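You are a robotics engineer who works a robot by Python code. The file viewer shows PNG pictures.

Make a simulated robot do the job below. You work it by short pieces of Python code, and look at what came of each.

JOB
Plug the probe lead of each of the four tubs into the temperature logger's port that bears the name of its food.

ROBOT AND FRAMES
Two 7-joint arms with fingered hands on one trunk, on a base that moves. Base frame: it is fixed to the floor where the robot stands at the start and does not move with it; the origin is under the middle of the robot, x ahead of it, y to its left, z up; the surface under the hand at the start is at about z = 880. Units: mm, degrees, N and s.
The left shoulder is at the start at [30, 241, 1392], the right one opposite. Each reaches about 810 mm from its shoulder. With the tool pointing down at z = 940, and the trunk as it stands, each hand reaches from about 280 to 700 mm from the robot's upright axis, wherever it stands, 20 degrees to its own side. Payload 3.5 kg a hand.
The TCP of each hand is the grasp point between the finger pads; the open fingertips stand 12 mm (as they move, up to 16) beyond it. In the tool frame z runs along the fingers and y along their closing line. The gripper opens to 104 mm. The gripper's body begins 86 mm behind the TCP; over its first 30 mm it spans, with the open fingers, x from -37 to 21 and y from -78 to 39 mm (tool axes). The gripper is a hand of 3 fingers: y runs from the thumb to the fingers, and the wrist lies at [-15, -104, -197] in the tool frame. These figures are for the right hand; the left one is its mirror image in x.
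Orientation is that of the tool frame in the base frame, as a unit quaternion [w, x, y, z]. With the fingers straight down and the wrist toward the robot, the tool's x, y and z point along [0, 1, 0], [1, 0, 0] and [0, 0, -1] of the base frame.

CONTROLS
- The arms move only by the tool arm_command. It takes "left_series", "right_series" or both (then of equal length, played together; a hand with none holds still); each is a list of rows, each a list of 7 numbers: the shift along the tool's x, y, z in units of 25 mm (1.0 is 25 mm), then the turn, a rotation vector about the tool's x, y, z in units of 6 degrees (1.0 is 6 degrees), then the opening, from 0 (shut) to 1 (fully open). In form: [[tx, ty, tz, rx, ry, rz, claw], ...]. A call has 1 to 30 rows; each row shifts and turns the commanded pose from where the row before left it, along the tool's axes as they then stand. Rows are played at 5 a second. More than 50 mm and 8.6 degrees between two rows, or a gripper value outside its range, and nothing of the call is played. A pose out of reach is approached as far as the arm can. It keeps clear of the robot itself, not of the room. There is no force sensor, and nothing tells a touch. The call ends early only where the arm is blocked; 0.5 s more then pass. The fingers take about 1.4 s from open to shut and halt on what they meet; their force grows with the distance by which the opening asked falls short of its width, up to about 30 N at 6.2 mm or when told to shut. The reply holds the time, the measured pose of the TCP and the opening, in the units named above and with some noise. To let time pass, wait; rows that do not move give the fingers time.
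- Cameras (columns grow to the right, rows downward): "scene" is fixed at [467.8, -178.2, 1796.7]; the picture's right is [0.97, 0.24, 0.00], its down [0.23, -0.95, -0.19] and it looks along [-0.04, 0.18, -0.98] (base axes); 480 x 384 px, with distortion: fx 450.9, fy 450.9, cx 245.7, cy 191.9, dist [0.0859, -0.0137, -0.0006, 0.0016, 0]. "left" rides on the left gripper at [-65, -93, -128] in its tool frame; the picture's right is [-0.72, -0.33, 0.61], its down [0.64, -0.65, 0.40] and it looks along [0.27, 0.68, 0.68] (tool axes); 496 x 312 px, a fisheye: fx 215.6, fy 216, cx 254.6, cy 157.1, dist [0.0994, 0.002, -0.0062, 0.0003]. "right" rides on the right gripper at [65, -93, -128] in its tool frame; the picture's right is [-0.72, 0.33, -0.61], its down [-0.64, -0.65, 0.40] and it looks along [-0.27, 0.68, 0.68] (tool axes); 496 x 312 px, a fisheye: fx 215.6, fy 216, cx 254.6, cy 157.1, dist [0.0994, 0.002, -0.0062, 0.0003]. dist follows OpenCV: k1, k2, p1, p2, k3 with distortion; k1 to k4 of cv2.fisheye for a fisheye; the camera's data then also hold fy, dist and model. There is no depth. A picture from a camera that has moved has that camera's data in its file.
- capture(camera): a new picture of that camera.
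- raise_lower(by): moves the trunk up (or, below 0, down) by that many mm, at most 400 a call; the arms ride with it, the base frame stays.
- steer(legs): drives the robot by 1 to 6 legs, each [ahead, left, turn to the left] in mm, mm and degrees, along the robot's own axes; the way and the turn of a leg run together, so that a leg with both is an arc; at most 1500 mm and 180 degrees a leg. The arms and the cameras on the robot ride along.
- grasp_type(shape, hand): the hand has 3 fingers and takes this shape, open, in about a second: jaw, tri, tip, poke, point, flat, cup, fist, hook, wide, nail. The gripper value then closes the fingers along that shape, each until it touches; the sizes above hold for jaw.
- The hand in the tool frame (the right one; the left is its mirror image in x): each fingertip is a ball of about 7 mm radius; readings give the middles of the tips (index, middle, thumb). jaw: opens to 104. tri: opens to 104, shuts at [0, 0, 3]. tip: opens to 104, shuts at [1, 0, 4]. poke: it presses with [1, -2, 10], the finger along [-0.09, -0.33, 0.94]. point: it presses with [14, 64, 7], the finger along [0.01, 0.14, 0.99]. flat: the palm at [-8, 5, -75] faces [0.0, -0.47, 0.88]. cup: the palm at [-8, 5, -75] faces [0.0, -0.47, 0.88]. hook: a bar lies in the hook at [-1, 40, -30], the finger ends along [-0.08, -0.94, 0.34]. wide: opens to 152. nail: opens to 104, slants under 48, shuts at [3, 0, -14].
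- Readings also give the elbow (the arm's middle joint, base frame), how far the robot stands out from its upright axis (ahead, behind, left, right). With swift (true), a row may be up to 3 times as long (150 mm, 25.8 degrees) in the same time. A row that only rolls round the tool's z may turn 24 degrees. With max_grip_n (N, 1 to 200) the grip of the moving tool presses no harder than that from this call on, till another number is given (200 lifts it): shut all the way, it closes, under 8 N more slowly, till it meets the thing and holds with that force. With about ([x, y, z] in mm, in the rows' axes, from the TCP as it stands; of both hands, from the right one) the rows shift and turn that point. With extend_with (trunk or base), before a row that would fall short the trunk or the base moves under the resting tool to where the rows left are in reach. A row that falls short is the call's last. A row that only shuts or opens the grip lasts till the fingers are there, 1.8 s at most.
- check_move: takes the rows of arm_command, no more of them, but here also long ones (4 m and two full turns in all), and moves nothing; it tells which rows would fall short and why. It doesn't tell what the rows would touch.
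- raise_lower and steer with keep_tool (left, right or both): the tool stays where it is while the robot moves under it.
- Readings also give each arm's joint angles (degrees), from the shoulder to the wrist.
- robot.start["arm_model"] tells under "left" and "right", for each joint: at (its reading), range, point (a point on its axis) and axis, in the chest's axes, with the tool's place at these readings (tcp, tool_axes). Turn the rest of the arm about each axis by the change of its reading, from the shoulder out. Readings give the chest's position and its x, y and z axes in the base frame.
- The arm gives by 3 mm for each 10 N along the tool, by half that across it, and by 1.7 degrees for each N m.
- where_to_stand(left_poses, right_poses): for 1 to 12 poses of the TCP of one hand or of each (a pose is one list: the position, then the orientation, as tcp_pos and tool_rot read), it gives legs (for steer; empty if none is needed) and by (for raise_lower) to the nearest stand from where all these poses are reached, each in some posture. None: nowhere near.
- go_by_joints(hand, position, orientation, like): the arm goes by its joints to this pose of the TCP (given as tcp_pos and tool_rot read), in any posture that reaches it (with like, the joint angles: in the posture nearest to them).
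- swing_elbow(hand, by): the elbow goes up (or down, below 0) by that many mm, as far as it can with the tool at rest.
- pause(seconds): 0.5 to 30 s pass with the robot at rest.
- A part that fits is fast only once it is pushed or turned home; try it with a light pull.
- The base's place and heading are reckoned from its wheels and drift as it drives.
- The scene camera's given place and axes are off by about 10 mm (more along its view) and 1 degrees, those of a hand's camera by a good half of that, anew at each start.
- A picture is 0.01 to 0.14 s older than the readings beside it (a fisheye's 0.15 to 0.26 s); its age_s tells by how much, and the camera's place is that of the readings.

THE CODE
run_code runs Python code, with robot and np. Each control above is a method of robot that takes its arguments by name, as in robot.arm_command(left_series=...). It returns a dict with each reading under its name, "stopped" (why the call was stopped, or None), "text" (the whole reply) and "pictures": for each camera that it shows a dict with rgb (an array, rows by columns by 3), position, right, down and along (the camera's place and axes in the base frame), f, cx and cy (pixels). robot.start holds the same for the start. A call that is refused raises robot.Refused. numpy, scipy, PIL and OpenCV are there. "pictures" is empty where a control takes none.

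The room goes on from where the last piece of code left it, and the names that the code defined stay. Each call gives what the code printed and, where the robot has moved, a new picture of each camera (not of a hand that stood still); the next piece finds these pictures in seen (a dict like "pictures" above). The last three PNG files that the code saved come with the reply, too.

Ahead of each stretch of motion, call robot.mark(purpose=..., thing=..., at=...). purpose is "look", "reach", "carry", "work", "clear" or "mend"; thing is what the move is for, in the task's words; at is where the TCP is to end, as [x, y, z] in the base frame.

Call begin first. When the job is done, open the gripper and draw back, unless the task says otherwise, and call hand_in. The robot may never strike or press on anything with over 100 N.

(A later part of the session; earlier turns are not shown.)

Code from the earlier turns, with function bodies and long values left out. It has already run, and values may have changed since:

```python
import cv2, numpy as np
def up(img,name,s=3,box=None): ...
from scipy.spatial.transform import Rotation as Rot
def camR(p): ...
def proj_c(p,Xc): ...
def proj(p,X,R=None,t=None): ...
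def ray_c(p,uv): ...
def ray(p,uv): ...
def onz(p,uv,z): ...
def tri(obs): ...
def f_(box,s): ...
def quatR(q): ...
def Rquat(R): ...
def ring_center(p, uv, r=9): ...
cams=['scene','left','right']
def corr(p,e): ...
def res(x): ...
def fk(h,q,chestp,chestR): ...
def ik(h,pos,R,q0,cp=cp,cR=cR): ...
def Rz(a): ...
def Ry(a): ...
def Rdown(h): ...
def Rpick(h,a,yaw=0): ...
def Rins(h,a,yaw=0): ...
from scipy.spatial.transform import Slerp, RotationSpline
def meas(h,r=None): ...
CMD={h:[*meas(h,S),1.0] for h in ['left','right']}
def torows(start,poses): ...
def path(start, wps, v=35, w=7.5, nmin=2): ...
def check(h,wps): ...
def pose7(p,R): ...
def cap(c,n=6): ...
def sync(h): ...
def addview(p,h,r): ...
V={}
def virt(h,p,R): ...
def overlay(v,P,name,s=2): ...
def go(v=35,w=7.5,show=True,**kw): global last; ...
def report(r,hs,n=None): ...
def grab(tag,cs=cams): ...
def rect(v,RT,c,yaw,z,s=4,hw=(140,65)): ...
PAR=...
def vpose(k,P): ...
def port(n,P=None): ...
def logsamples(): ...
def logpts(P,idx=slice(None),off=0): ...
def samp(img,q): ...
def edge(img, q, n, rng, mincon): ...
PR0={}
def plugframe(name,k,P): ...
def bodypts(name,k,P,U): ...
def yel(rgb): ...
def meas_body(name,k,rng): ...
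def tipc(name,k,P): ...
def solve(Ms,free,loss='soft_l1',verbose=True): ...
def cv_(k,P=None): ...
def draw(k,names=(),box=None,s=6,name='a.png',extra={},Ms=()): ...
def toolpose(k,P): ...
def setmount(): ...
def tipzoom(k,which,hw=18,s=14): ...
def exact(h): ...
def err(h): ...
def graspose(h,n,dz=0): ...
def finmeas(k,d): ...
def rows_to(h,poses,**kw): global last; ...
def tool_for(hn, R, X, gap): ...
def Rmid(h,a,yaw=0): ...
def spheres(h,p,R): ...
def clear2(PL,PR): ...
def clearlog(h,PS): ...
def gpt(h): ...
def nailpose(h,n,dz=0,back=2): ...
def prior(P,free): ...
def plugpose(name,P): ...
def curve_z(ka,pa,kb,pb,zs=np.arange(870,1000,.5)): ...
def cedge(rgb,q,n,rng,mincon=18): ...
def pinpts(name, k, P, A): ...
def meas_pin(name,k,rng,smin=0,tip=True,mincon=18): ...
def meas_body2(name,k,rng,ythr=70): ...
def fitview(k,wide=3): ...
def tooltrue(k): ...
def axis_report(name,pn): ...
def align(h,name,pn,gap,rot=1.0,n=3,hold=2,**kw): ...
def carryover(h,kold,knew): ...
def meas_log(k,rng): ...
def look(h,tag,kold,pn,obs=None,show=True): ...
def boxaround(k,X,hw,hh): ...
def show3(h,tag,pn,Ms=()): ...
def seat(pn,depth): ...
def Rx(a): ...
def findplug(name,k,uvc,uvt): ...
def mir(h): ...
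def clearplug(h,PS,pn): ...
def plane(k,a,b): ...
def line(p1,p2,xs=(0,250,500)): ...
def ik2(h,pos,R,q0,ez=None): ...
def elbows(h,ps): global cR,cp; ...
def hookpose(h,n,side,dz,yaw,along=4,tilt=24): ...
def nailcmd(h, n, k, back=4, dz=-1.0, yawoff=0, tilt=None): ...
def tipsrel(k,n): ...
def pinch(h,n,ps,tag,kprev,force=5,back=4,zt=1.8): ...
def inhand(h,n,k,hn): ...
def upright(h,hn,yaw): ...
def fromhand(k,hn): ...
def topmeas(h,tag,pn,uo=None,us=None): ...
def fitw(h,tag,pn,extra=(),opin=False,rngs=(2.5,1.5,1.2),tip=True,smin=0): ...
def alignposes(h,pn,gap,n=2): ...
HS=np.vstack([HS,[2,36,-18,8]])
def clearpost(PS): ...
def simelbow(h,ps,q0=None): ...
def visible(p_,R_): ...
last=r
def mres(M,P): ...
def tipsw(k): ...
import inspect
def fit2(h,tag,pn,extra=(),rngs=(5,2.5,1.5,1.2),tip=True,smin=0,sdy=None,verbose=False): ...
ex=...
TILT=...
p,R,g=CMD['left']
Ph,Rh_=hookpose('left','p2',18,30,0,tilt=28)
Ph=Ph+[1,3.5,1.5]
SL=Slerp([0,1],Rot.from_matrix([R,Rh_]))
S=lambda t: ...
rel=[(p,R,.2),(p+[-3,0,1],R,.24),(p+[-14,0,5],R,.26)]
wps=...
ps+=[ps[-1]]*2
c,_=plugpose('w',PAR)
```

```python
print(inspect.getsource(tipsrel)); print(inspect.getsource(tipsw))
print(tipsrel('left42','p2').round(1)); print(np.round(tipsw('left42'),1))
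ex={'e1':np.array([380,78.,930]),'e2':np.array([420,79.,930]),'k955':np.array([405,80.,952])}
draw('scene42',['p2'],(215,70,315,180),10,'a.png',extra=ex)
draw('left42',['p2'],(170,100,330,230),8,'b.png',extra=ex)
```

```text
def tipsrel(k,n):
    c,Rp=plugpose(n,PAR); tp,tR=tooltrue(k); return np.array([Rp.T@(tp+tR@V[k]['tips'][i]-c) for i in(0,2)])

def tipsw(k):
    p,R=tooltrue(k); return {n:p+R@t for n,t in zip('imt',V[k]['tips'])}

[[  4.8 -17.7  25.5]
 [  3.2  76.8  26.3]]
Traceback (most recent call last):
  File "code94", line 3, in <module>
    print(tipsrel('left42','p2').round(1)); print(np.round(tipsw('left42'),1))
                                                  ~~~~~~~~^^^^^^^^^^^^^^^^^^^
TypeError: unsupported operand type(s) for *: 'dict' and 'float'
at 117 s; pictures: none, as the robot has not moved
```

```python
print({k:v.round(1) for k,v in tipsw('left42').items()})
ex={'e1':np.array([380,78.,930]),'e2':np.array([420,79.,930]),'k':np.array([405,80.,952]),'i':tipsw('left42')['i'],'m':tipsw('left42')['m']}
draw('scene42',['p2'],(215,70,315,180),10,'a.png',extra=ex)
draw('left42',['p2'],(170,100,330,230),8,'b.png',extra=ex)
```

```text
{'i': array([385.5,  99.1, 913.1]), 'm': array([417.6, 150.5, 953.5]), 't': array([387.1, 193.6, 914. ])}
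at 117 s; pictures: a.png, b.png
```

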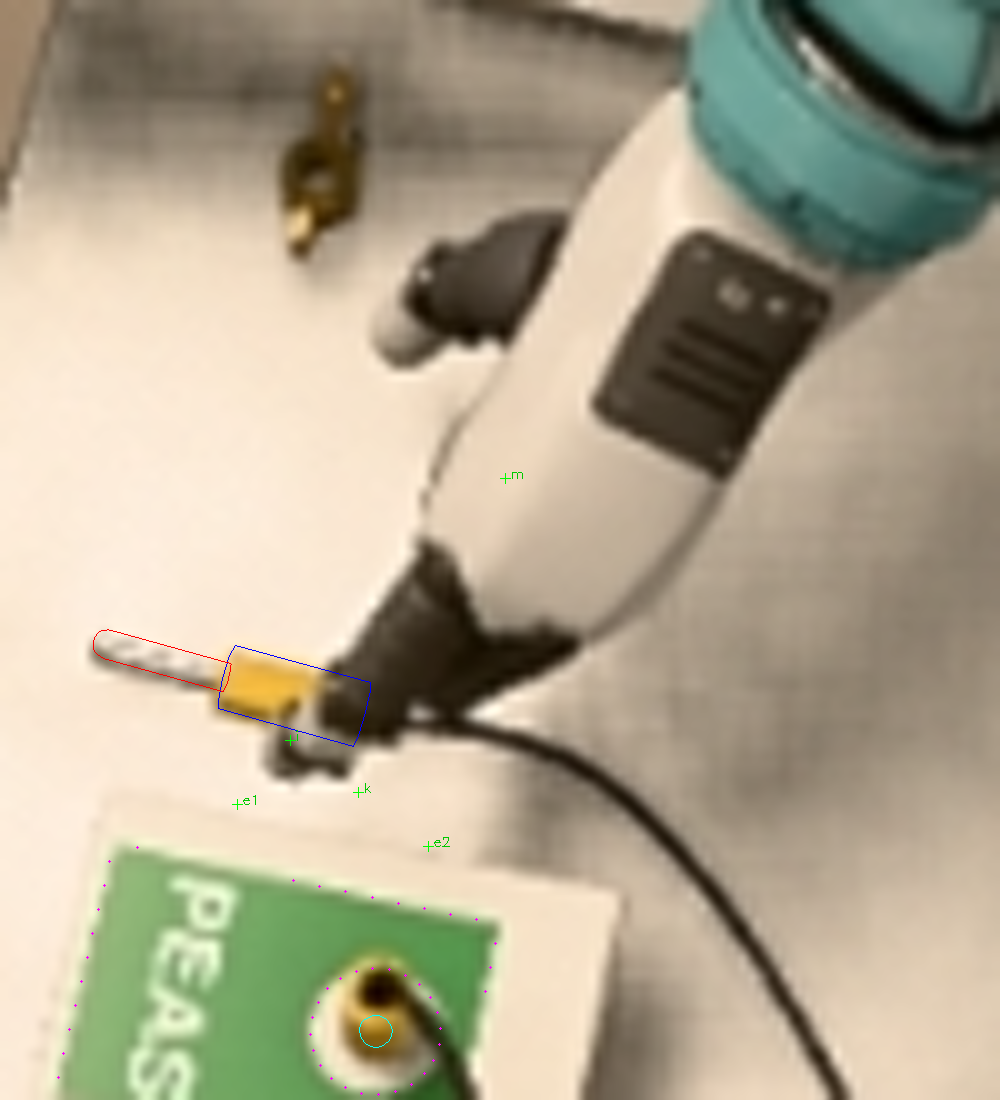

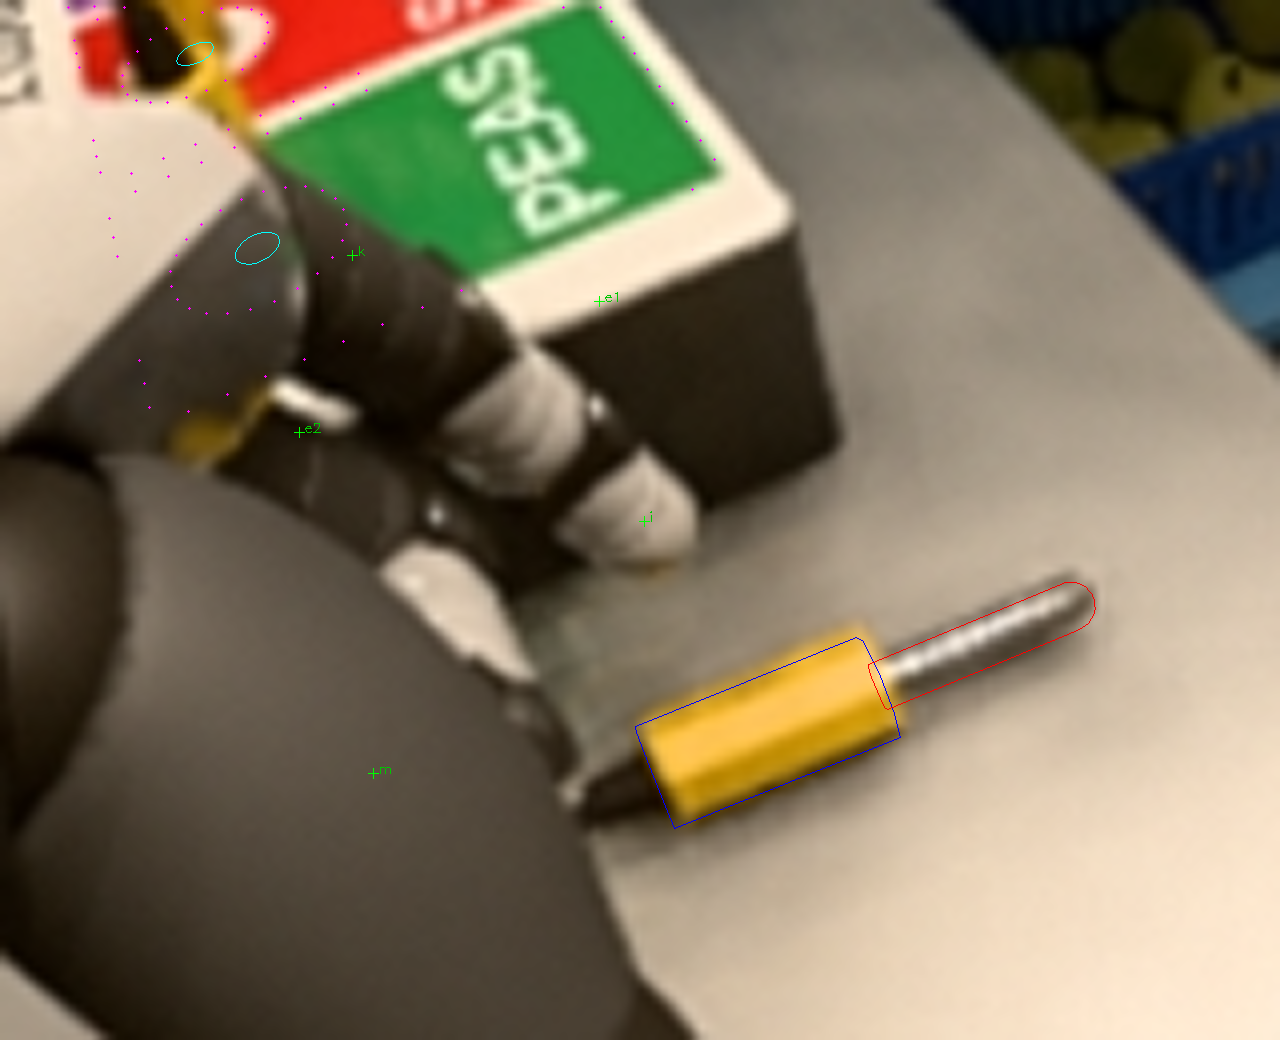

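```python
p,R,g=CMD['left']; q=p+[0,1,-21.5]
ps=[(p+[0,.5,-9],R,.76),(p+[0,1,-17],R,.76),(q,R,.76),(q+[0,3,0],R,.74),(q+[0,7,0],R,.68),(q+[0,11,0],R,.62),(q+[0,15,0],R,.56),(q+[0,19,0],R,.52),(q+[0,21,0],R,.52),(q+[0,21,0],R,.52),
    (q+[0,16,3],R,.52),(q+[-2,9,3],R,.45),(q+[-4,3,1],R,.34),(q+[-5,0,-1],R,.26),(q+[-5,0,-1],R,.26),(q+[-5,0,-1],R,.26)]
print(check('left',ps))
robot.mark(purpose="work",thing="draw the RICE plug away from the logger so that it can be pinched",at=ps[-1][0].round().tolist())
r=rows_to('left',ps); err('left'); grab('43')
for c in cams: fitview(c+'43',4)
print({k:v.round(1) for k,v in tipsw('left43').items()})
bxl=(200,130,340,250); draw('left43',[],bxl,9,'a.png')
up(V['scene43']['rgb'],'b.png',5,(190,60,400,280))
```

```text
every row is in reach
left fingertips at the last pose, as now bent (base frame): [[380.0, 100.0, 888.0], [412.0, 151.0, 929.0], [381.0, 195.0, 889.0]]
rows 16 stopped None t 121.1
left [380.6 146.7 894. ] err [-2.1 -3.8  0.1] [-0.17 -0.09 -0.19] gap 29.3 [[-2.5, 21.2, -13.7], [9.0, -5.0, -46.4], [-1.9, -23.2, -15.4]] [37.2, 19.1, -34.2, 62.1, 76.8, -96.0, -61.8] [224.2, 323.2, 1107.7]
chest [17.0, 0.2, 1335.5] [-1.6, 0.7, 0.1]
left exact [380.29 147.07 893.  ] err [-2.38 -3.43 -0.9 ] [-0.08 -0.14 -0.25]
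scene43 n 206 rms 0.38 v [ 0.08 -0.18 -0.03 -0.01 -0.    0.01] shift [0.04 0.18 0.07]
left43 n 86 rms 0.37 v [-0.32  0.2   0.22  0.1   0.02  0.15] shift [ 0.35 -0.12 -0.23]
right43 n 149 rms 0.4 v [ 1.02 -1.24  0.   -0.02 -0.19 -0.1 ] shift [0.92 0.71 1.11]
{'i': array([384.6, 125.5, 906.3]), 'm': array([410.2, 151.6, 929.8]), 't': array([386.2, 169.9, 907.4])}
at 121 s; pictures: scene, left, a.png, b.png
```

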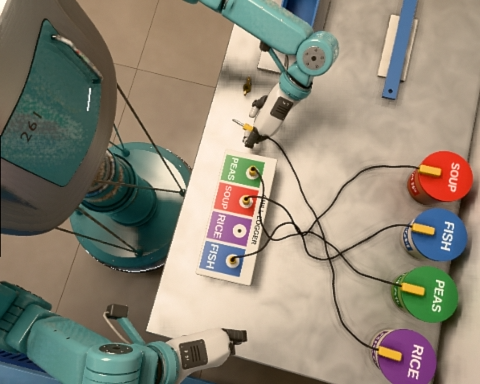

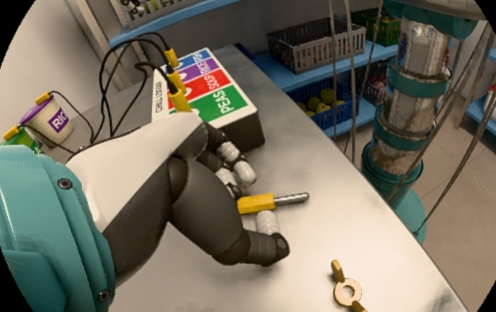

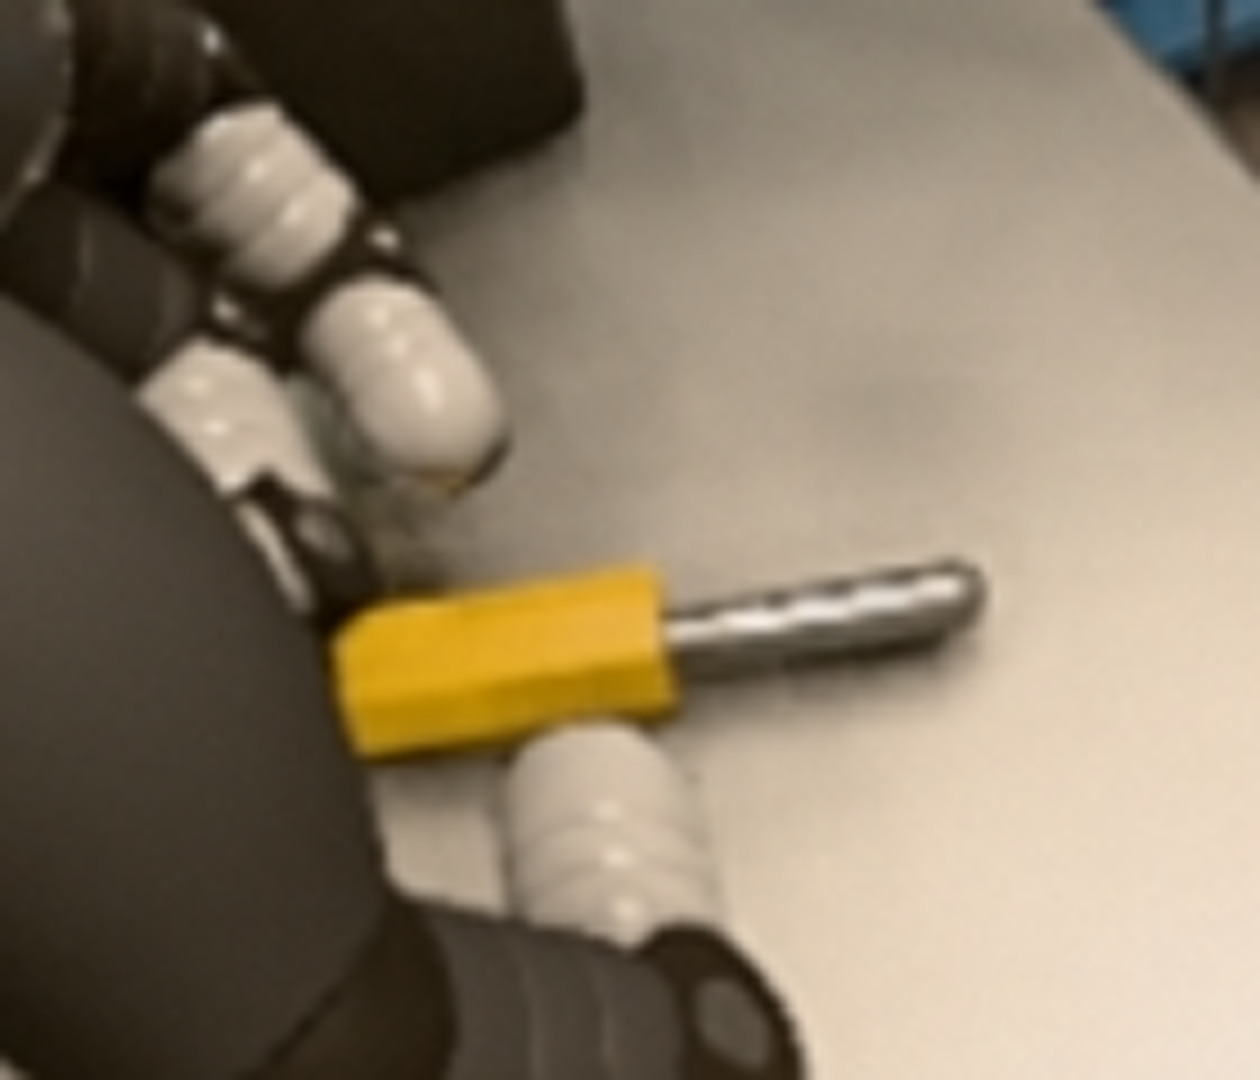

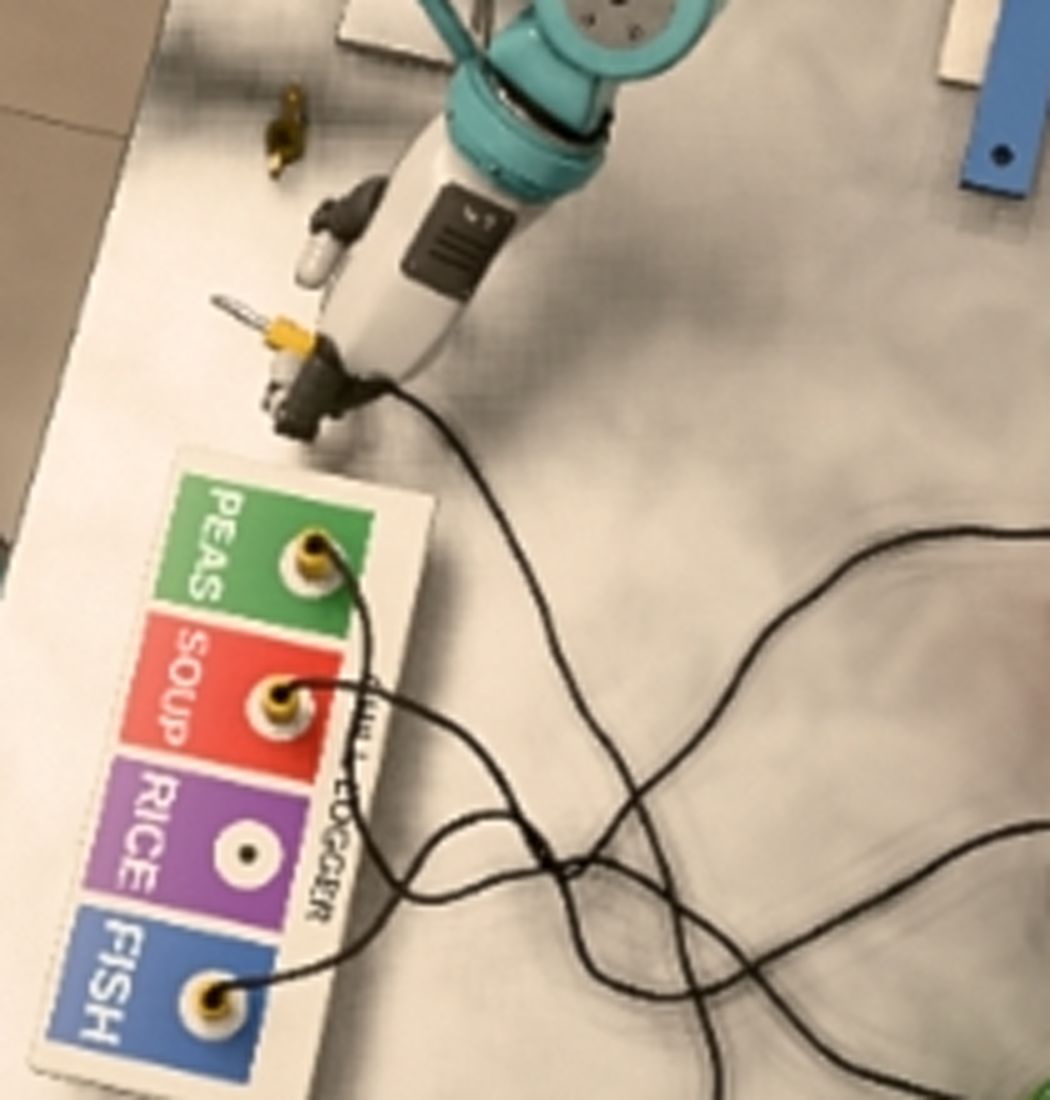

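```python
F=f_(bxl,9); findplug('p2','left43',F(507,660),F(950,600))
draw('left43',['p2'],bxl,9,'a.png'); draw('scene43',['p2'],(215,90,295,170),12,'b.png')
P,Rn=nailcmd('left','p2','left43'); print(P.round(1),PAR['p2'])
a=[(P,Rn,.26)]; print(clearlog('left',a),clearpost(a),clearplug('left',a,'peas'))
A,ra=spheres('left',P,Rn); lo=np.array([354,-180,800]);hi=np.array([468,80,930.]); print((np.linalg.norm(np.maximum(0,np.maximum(lo-A,A-hi)),axis=1)-ra).round())
pp=path(CMD['left'],[(P+[0,0,12],Rn,.26),(P,Rn,.26)],12,6); print(len(pp)); elbows('left',pp); print(check('left',pp))
```

```text
p2 [387.85 141.66 -17.61] [0.13 0.08 0.48]
[389.3 144.4 876.6] [387.8450018  141.660605   -17.61271516]
[-3.] [49.] [44.]
[ 35.  74.   1.  16.  24.  11.  32.  88.  84.  72.  80. 128. 152. 149.
  20.]
5
elbow y [318. 304. 291. 282. 277.] z [1114. 1122. 1130. 1134. 1135.] end q [  47.   11.  -42.   41.   73. -100.  -82.]
every row is in reach
left fingertips at the last pose, as now bent (base frame): [[387.0, 120.0, 888.0], [418.0, 136.0, 912.0], [400.0, 162.0, 889.0]]
at 121 s; pictures: scene, a.png, b.png
```

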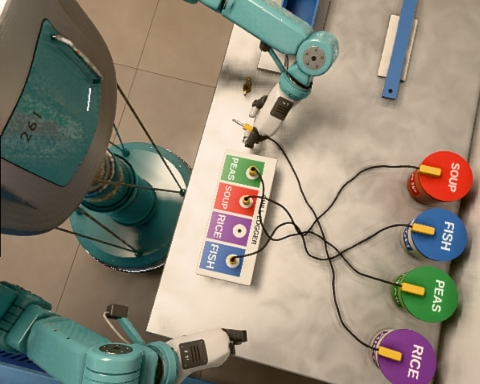

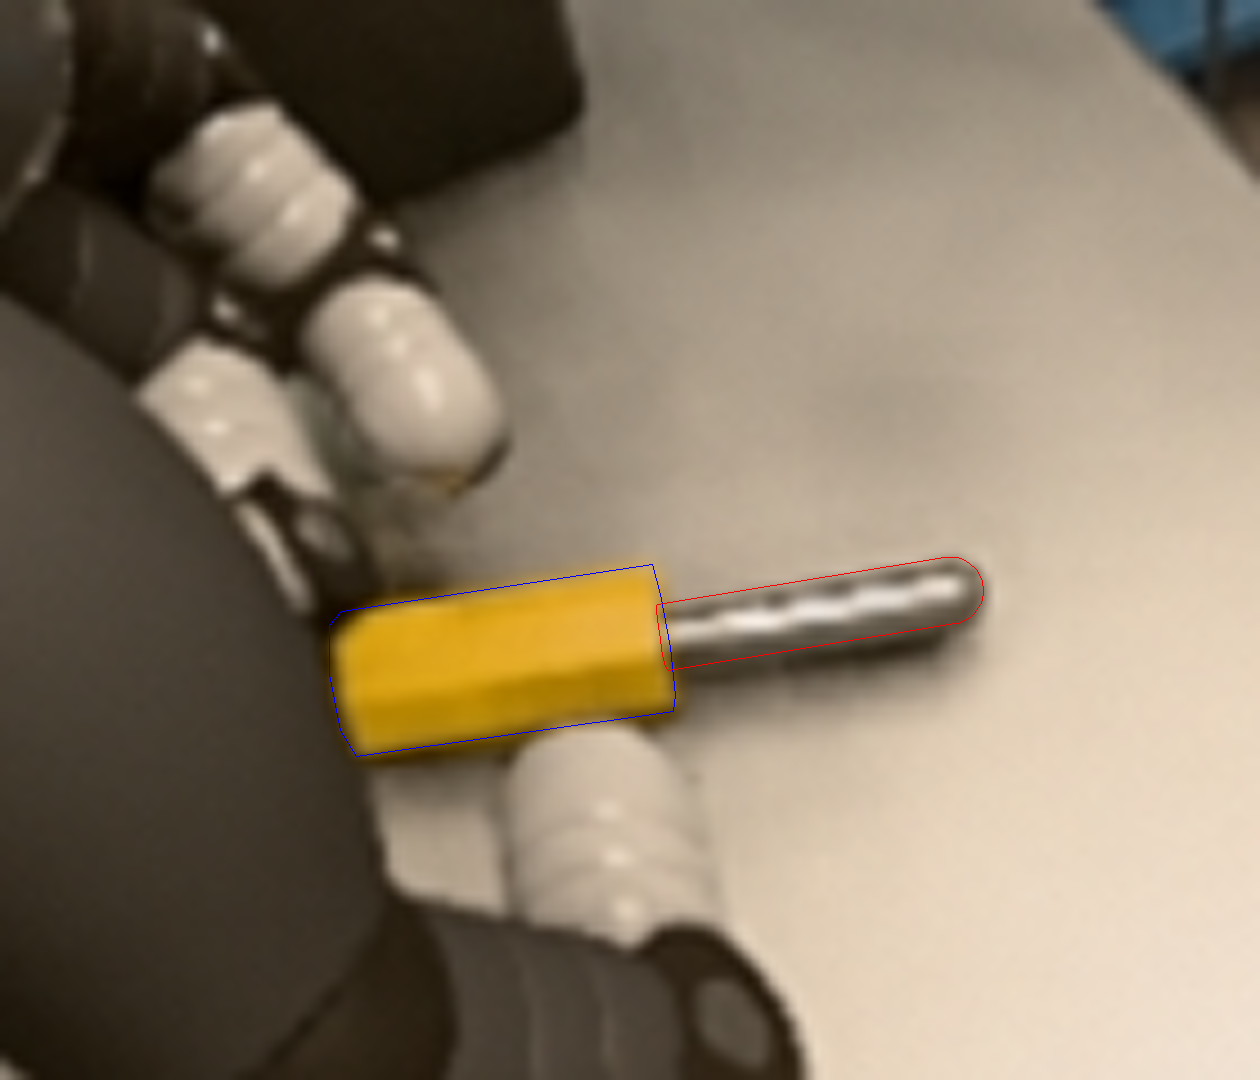

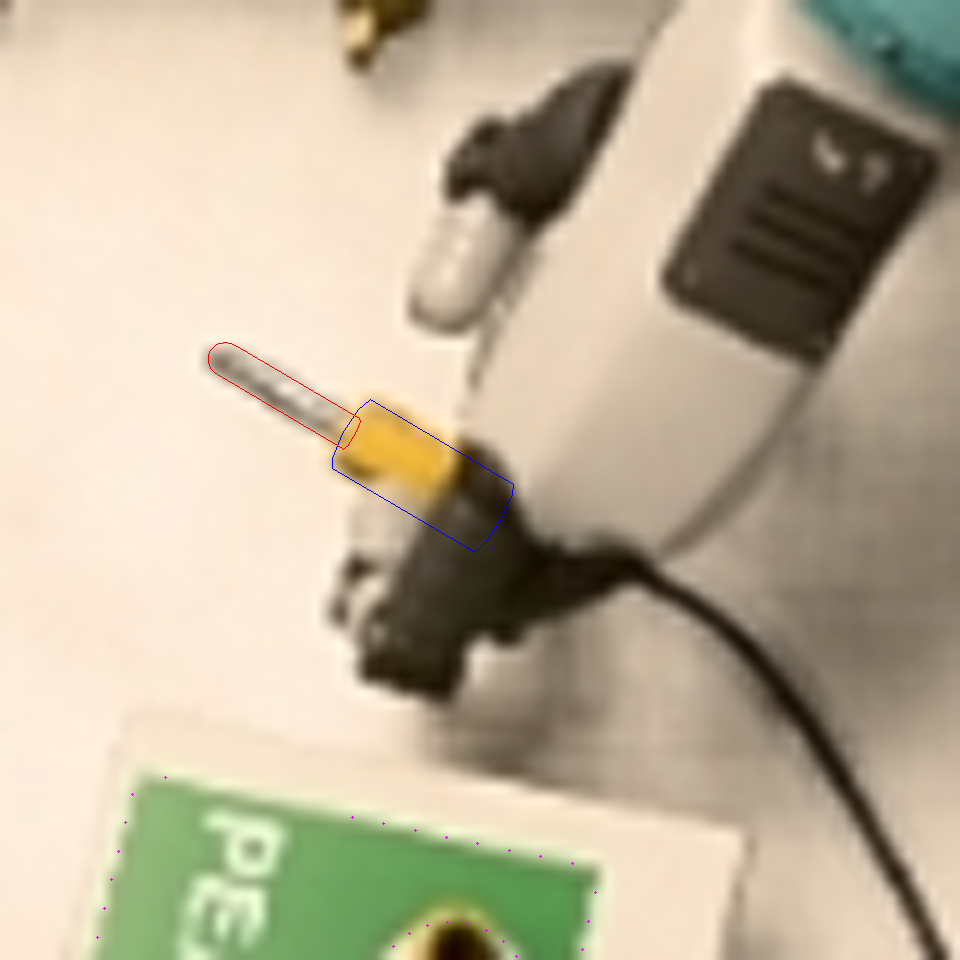

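```python
c,Rp=plugpose('p2',PAR)
P,Rn=nailcmd('left','p2','left43'); P=P+Rp[:,1]*5
pp=path(CMD['left'],[(P+[0,0,12],Rn,.25),(P,Rn,.25)],10,6)
robot.mark(purpose="reach",thing="RICE probe lead's plug",at=P.round().tolist())
r=rows_to('left',pp+[pp[-1]]*2); err('left'); grab('44')
fitview('left44',4); fitview('scene44',4)
print(tipsrel('left44','p2').round(1))
draw('left44',['p2'],bxl,9,'a.png'); draw('scene44',['p2'],(215,90,295,170),12,'b.png')
```

```text
rows 8 stopped None t 122.8
left [389.2 147.2 875.4] err [-1.6 -2.  -1.2] [-0.21  0.18  0.1 ] gap 26.0 [[-2.2, 20.1, -14.2], [9.0, -5.0, -46.4], [-1.3, -21.0, -15.0]] [47.2, 10.6, -41.6, 40.9, 73.4, -100.4, -81.9] [262.3, 278.2, 1134.5]
chest [17.0, 0.2, 1335.5] [-1.6, 0.7, 0.1]
left exact [389.12 145.52 876.88] err [-1.71 -3.64  0.23] [-0.25  0.25  0.06]
left44 n 106 rms 0.45 v [ 0.37  0.62 -0.21  0.05 -0.05  0.03] shift [ 0.11  0.66 -0.33]
scene44 n 207 rms 0.38 v [ 0.09 -0.19 -0.03 -0.01 -0.01  0.02] shift [0.05 0.2  0.06]
[[  4.8 -15.4   2.7]
 [  5.6  25.7   2.8]]
at 123 s; pictures: scene, left, a.png, b.png
```

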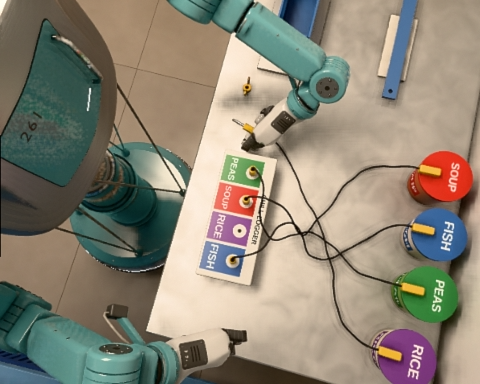

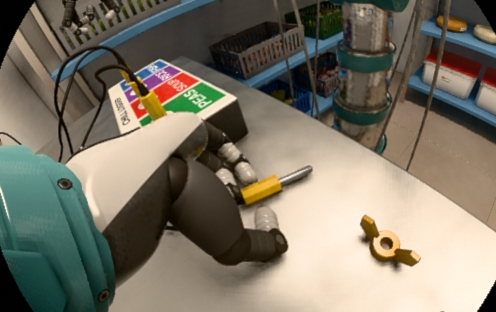

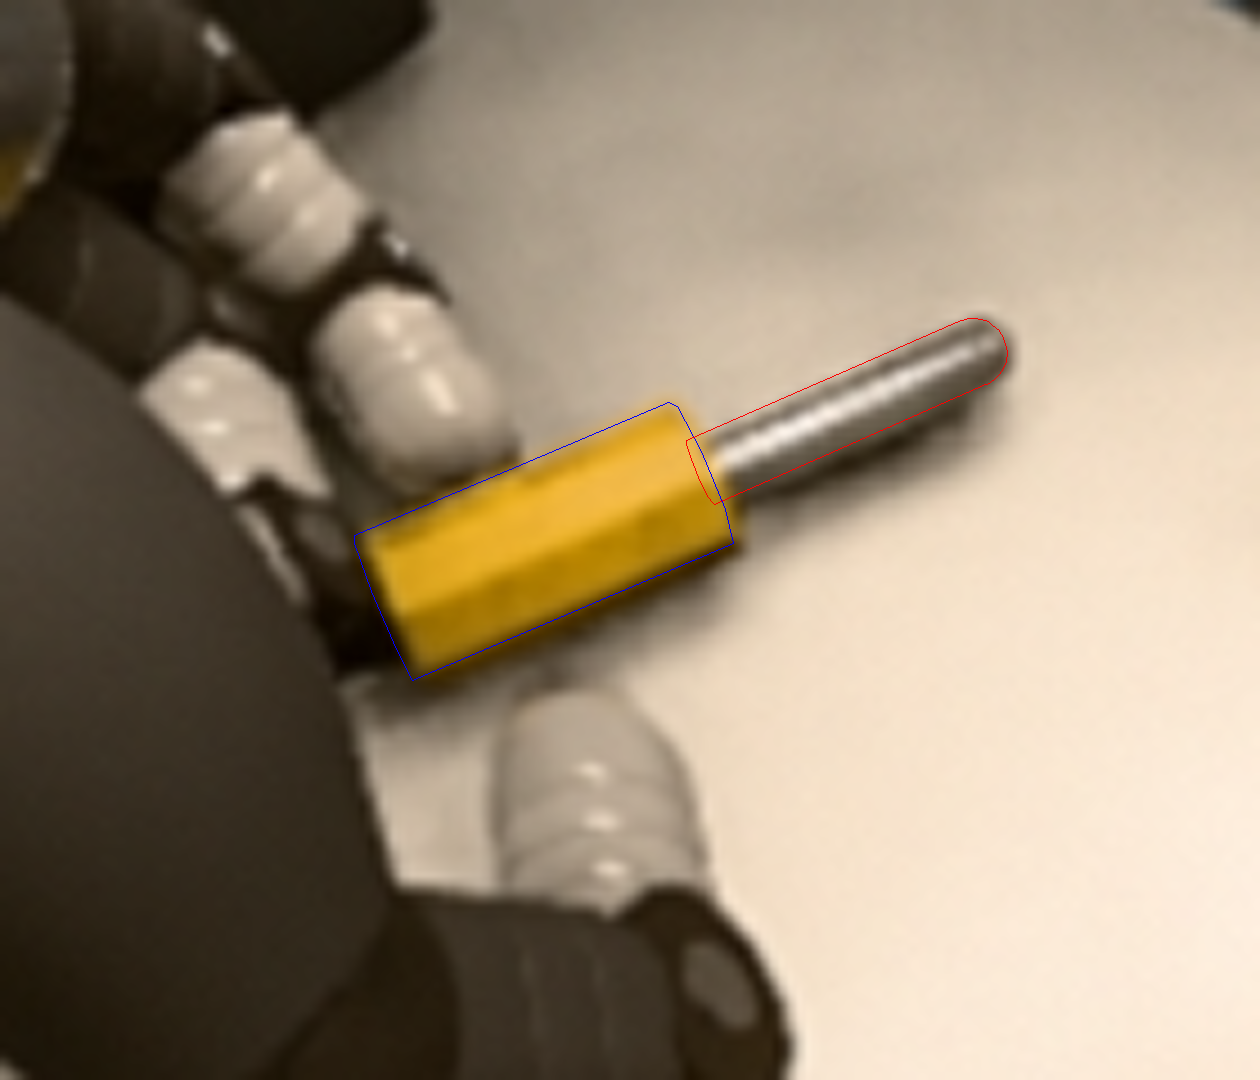

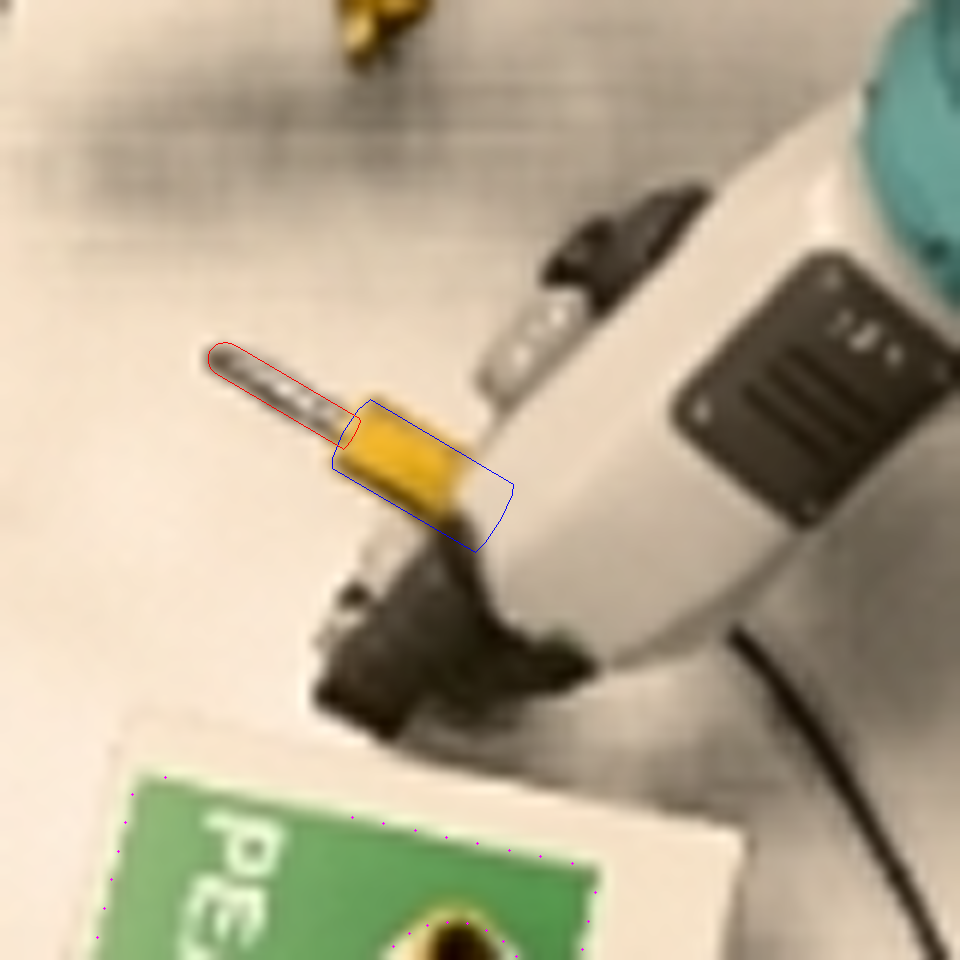

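```python
p,R,g=CMD['left']; p=p+Rp@np.array([-.6,0,-.9])
r=rows_to('left',[(p,R,g),(p,R,0),(p,R,0),(p,R,0)],max_grip_n=5); err('left'); grab('45')
fitview('left45',4); fitview('scene45',4)
draw('left45',['p2'],bxl,9,'a.png'); draw('scene45',['p2'],(215,90,295,170),12,'b.png')
T=tipsrel('left45','p2'); print(T.round(1),np.linalg.norm(T[0]-T[1]))
```

```text
rows 4 stopped None t 124.5
left [390.  146.1 873.6] err [-0.3 -3.2 -2.1] [-0.1   0.16  0.07] gap 10.2 [[-3.3, 11.6, -13.2], [9.5, -3.6, -52.6], [-3.6, -14.7, -14.6]] [47.2, 10.5, -41.6, 40.5, 73.3, -100.3, -82.1] [263.4, 278.0, 1134.3]
chest [17.0, 0.2, 1335.5] [-1.6, 0.7, 0.1]
left exact [389.66 144.73 875.86] err [-0.6  -4.62  0.12] [-0.18  0.04  0.21]
left45 n 105 rms 0.44 v [1.09 1.73 0.17 0.17 0.08 0.04] shift [ 0.07  1.41 -1.49]
scene45 n 206 rms 0.38 v [ 0.09 -0.19 -0.02 -0.01 -0.01  0.02] shift [0.05 0.2  0.05]
[[ 3.3 -7.   0.2]
 [ 3.4 19.3  1.5]] 26.338944549848588
at 125 s; pictures: scene, left, a.png, b.png
```

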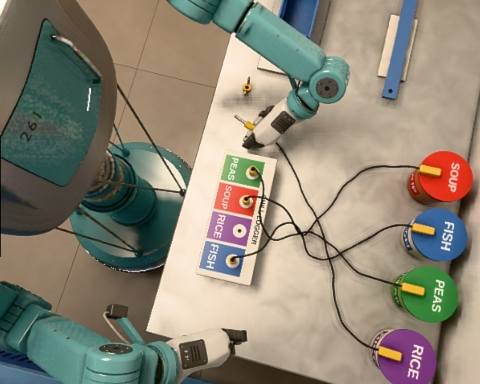

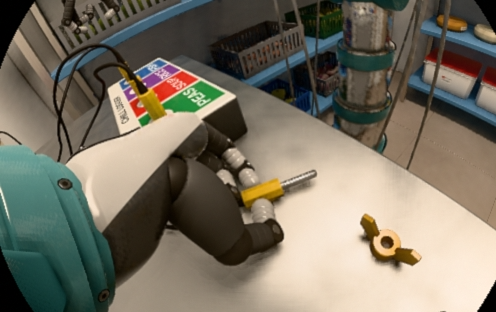

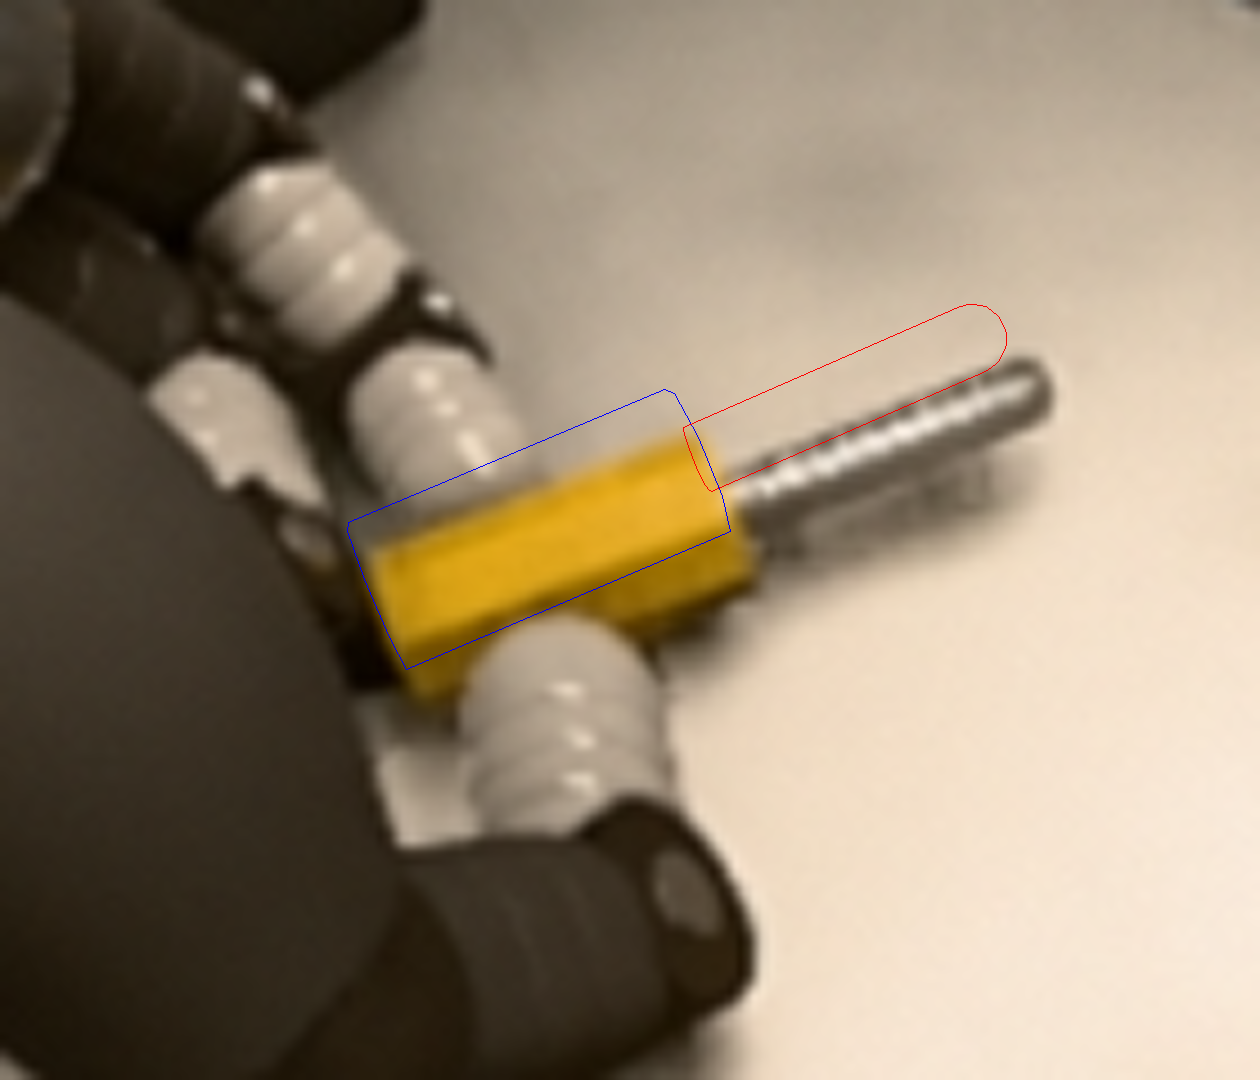

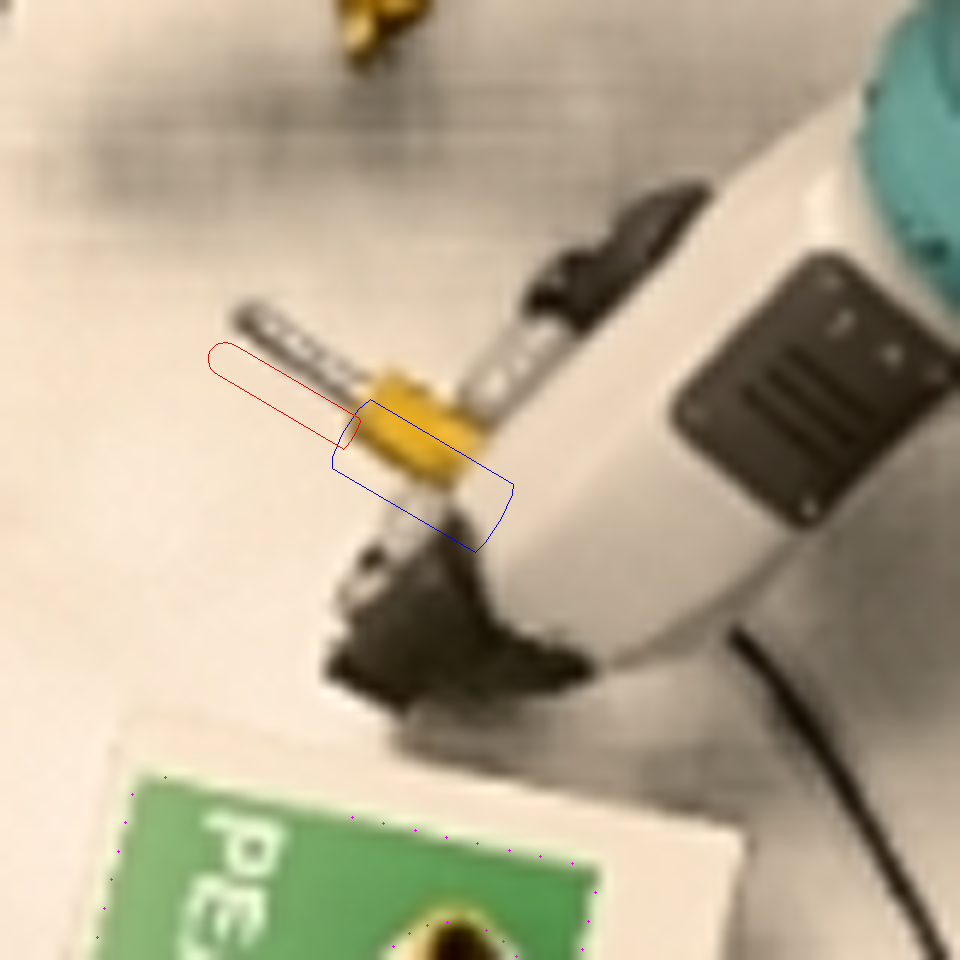

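```python
c,Rp=plugpose('p2',PAR); PR0['w']=Rp.copy(); PAR['w']=np.r_[c+Rp[:,1]*6,0,0,0]
Fs=f_((215,90,295,170),12)
ex=[dict(kind='tip',k='left45',name='w',m=np.array(F(1020,390)),sd=.3),dict(kind='tip',k='scene45',name='w',m=np.array(Fs(250,320)),sd=.3),dict(kind='fn',f=lambda P:np.array([P['w'][3:]@Rp[:,0]])/15)]
for rng in [3,2,1.3]:
    Me=[meas_body2('w','left45',rng),meas_body2('w','scene45',rng)]
    solve(Me+ex,['w'],verbose=rng<2)
c2,R2=plugpose('w',PAR); print(c2.round(1),R2.round(3)); print(tipsrel('left45','w').round(1))
draw('left45',['w'],bxl,9,'a.png',Ms=Me); draw('scene45',['w'],(215,90,295,170),12,'b.png',Ms=Me)
```

```text
w [389.26 147.08 887.96   3.7    1.19  -3.96] [0.15 0.22 0.36 2.43 1.27 0.61]
[389.3 147.1 888. ] [[ 0.93   0.368  0.018]
 [-0.366  0.928 -0.065]
 [-0.041  0.054  0.998]]
[[  4.4 -12.3   0.8]
 [  2.7  14.    0.6]]
at 125 s; pictures: a.png, b.png
```

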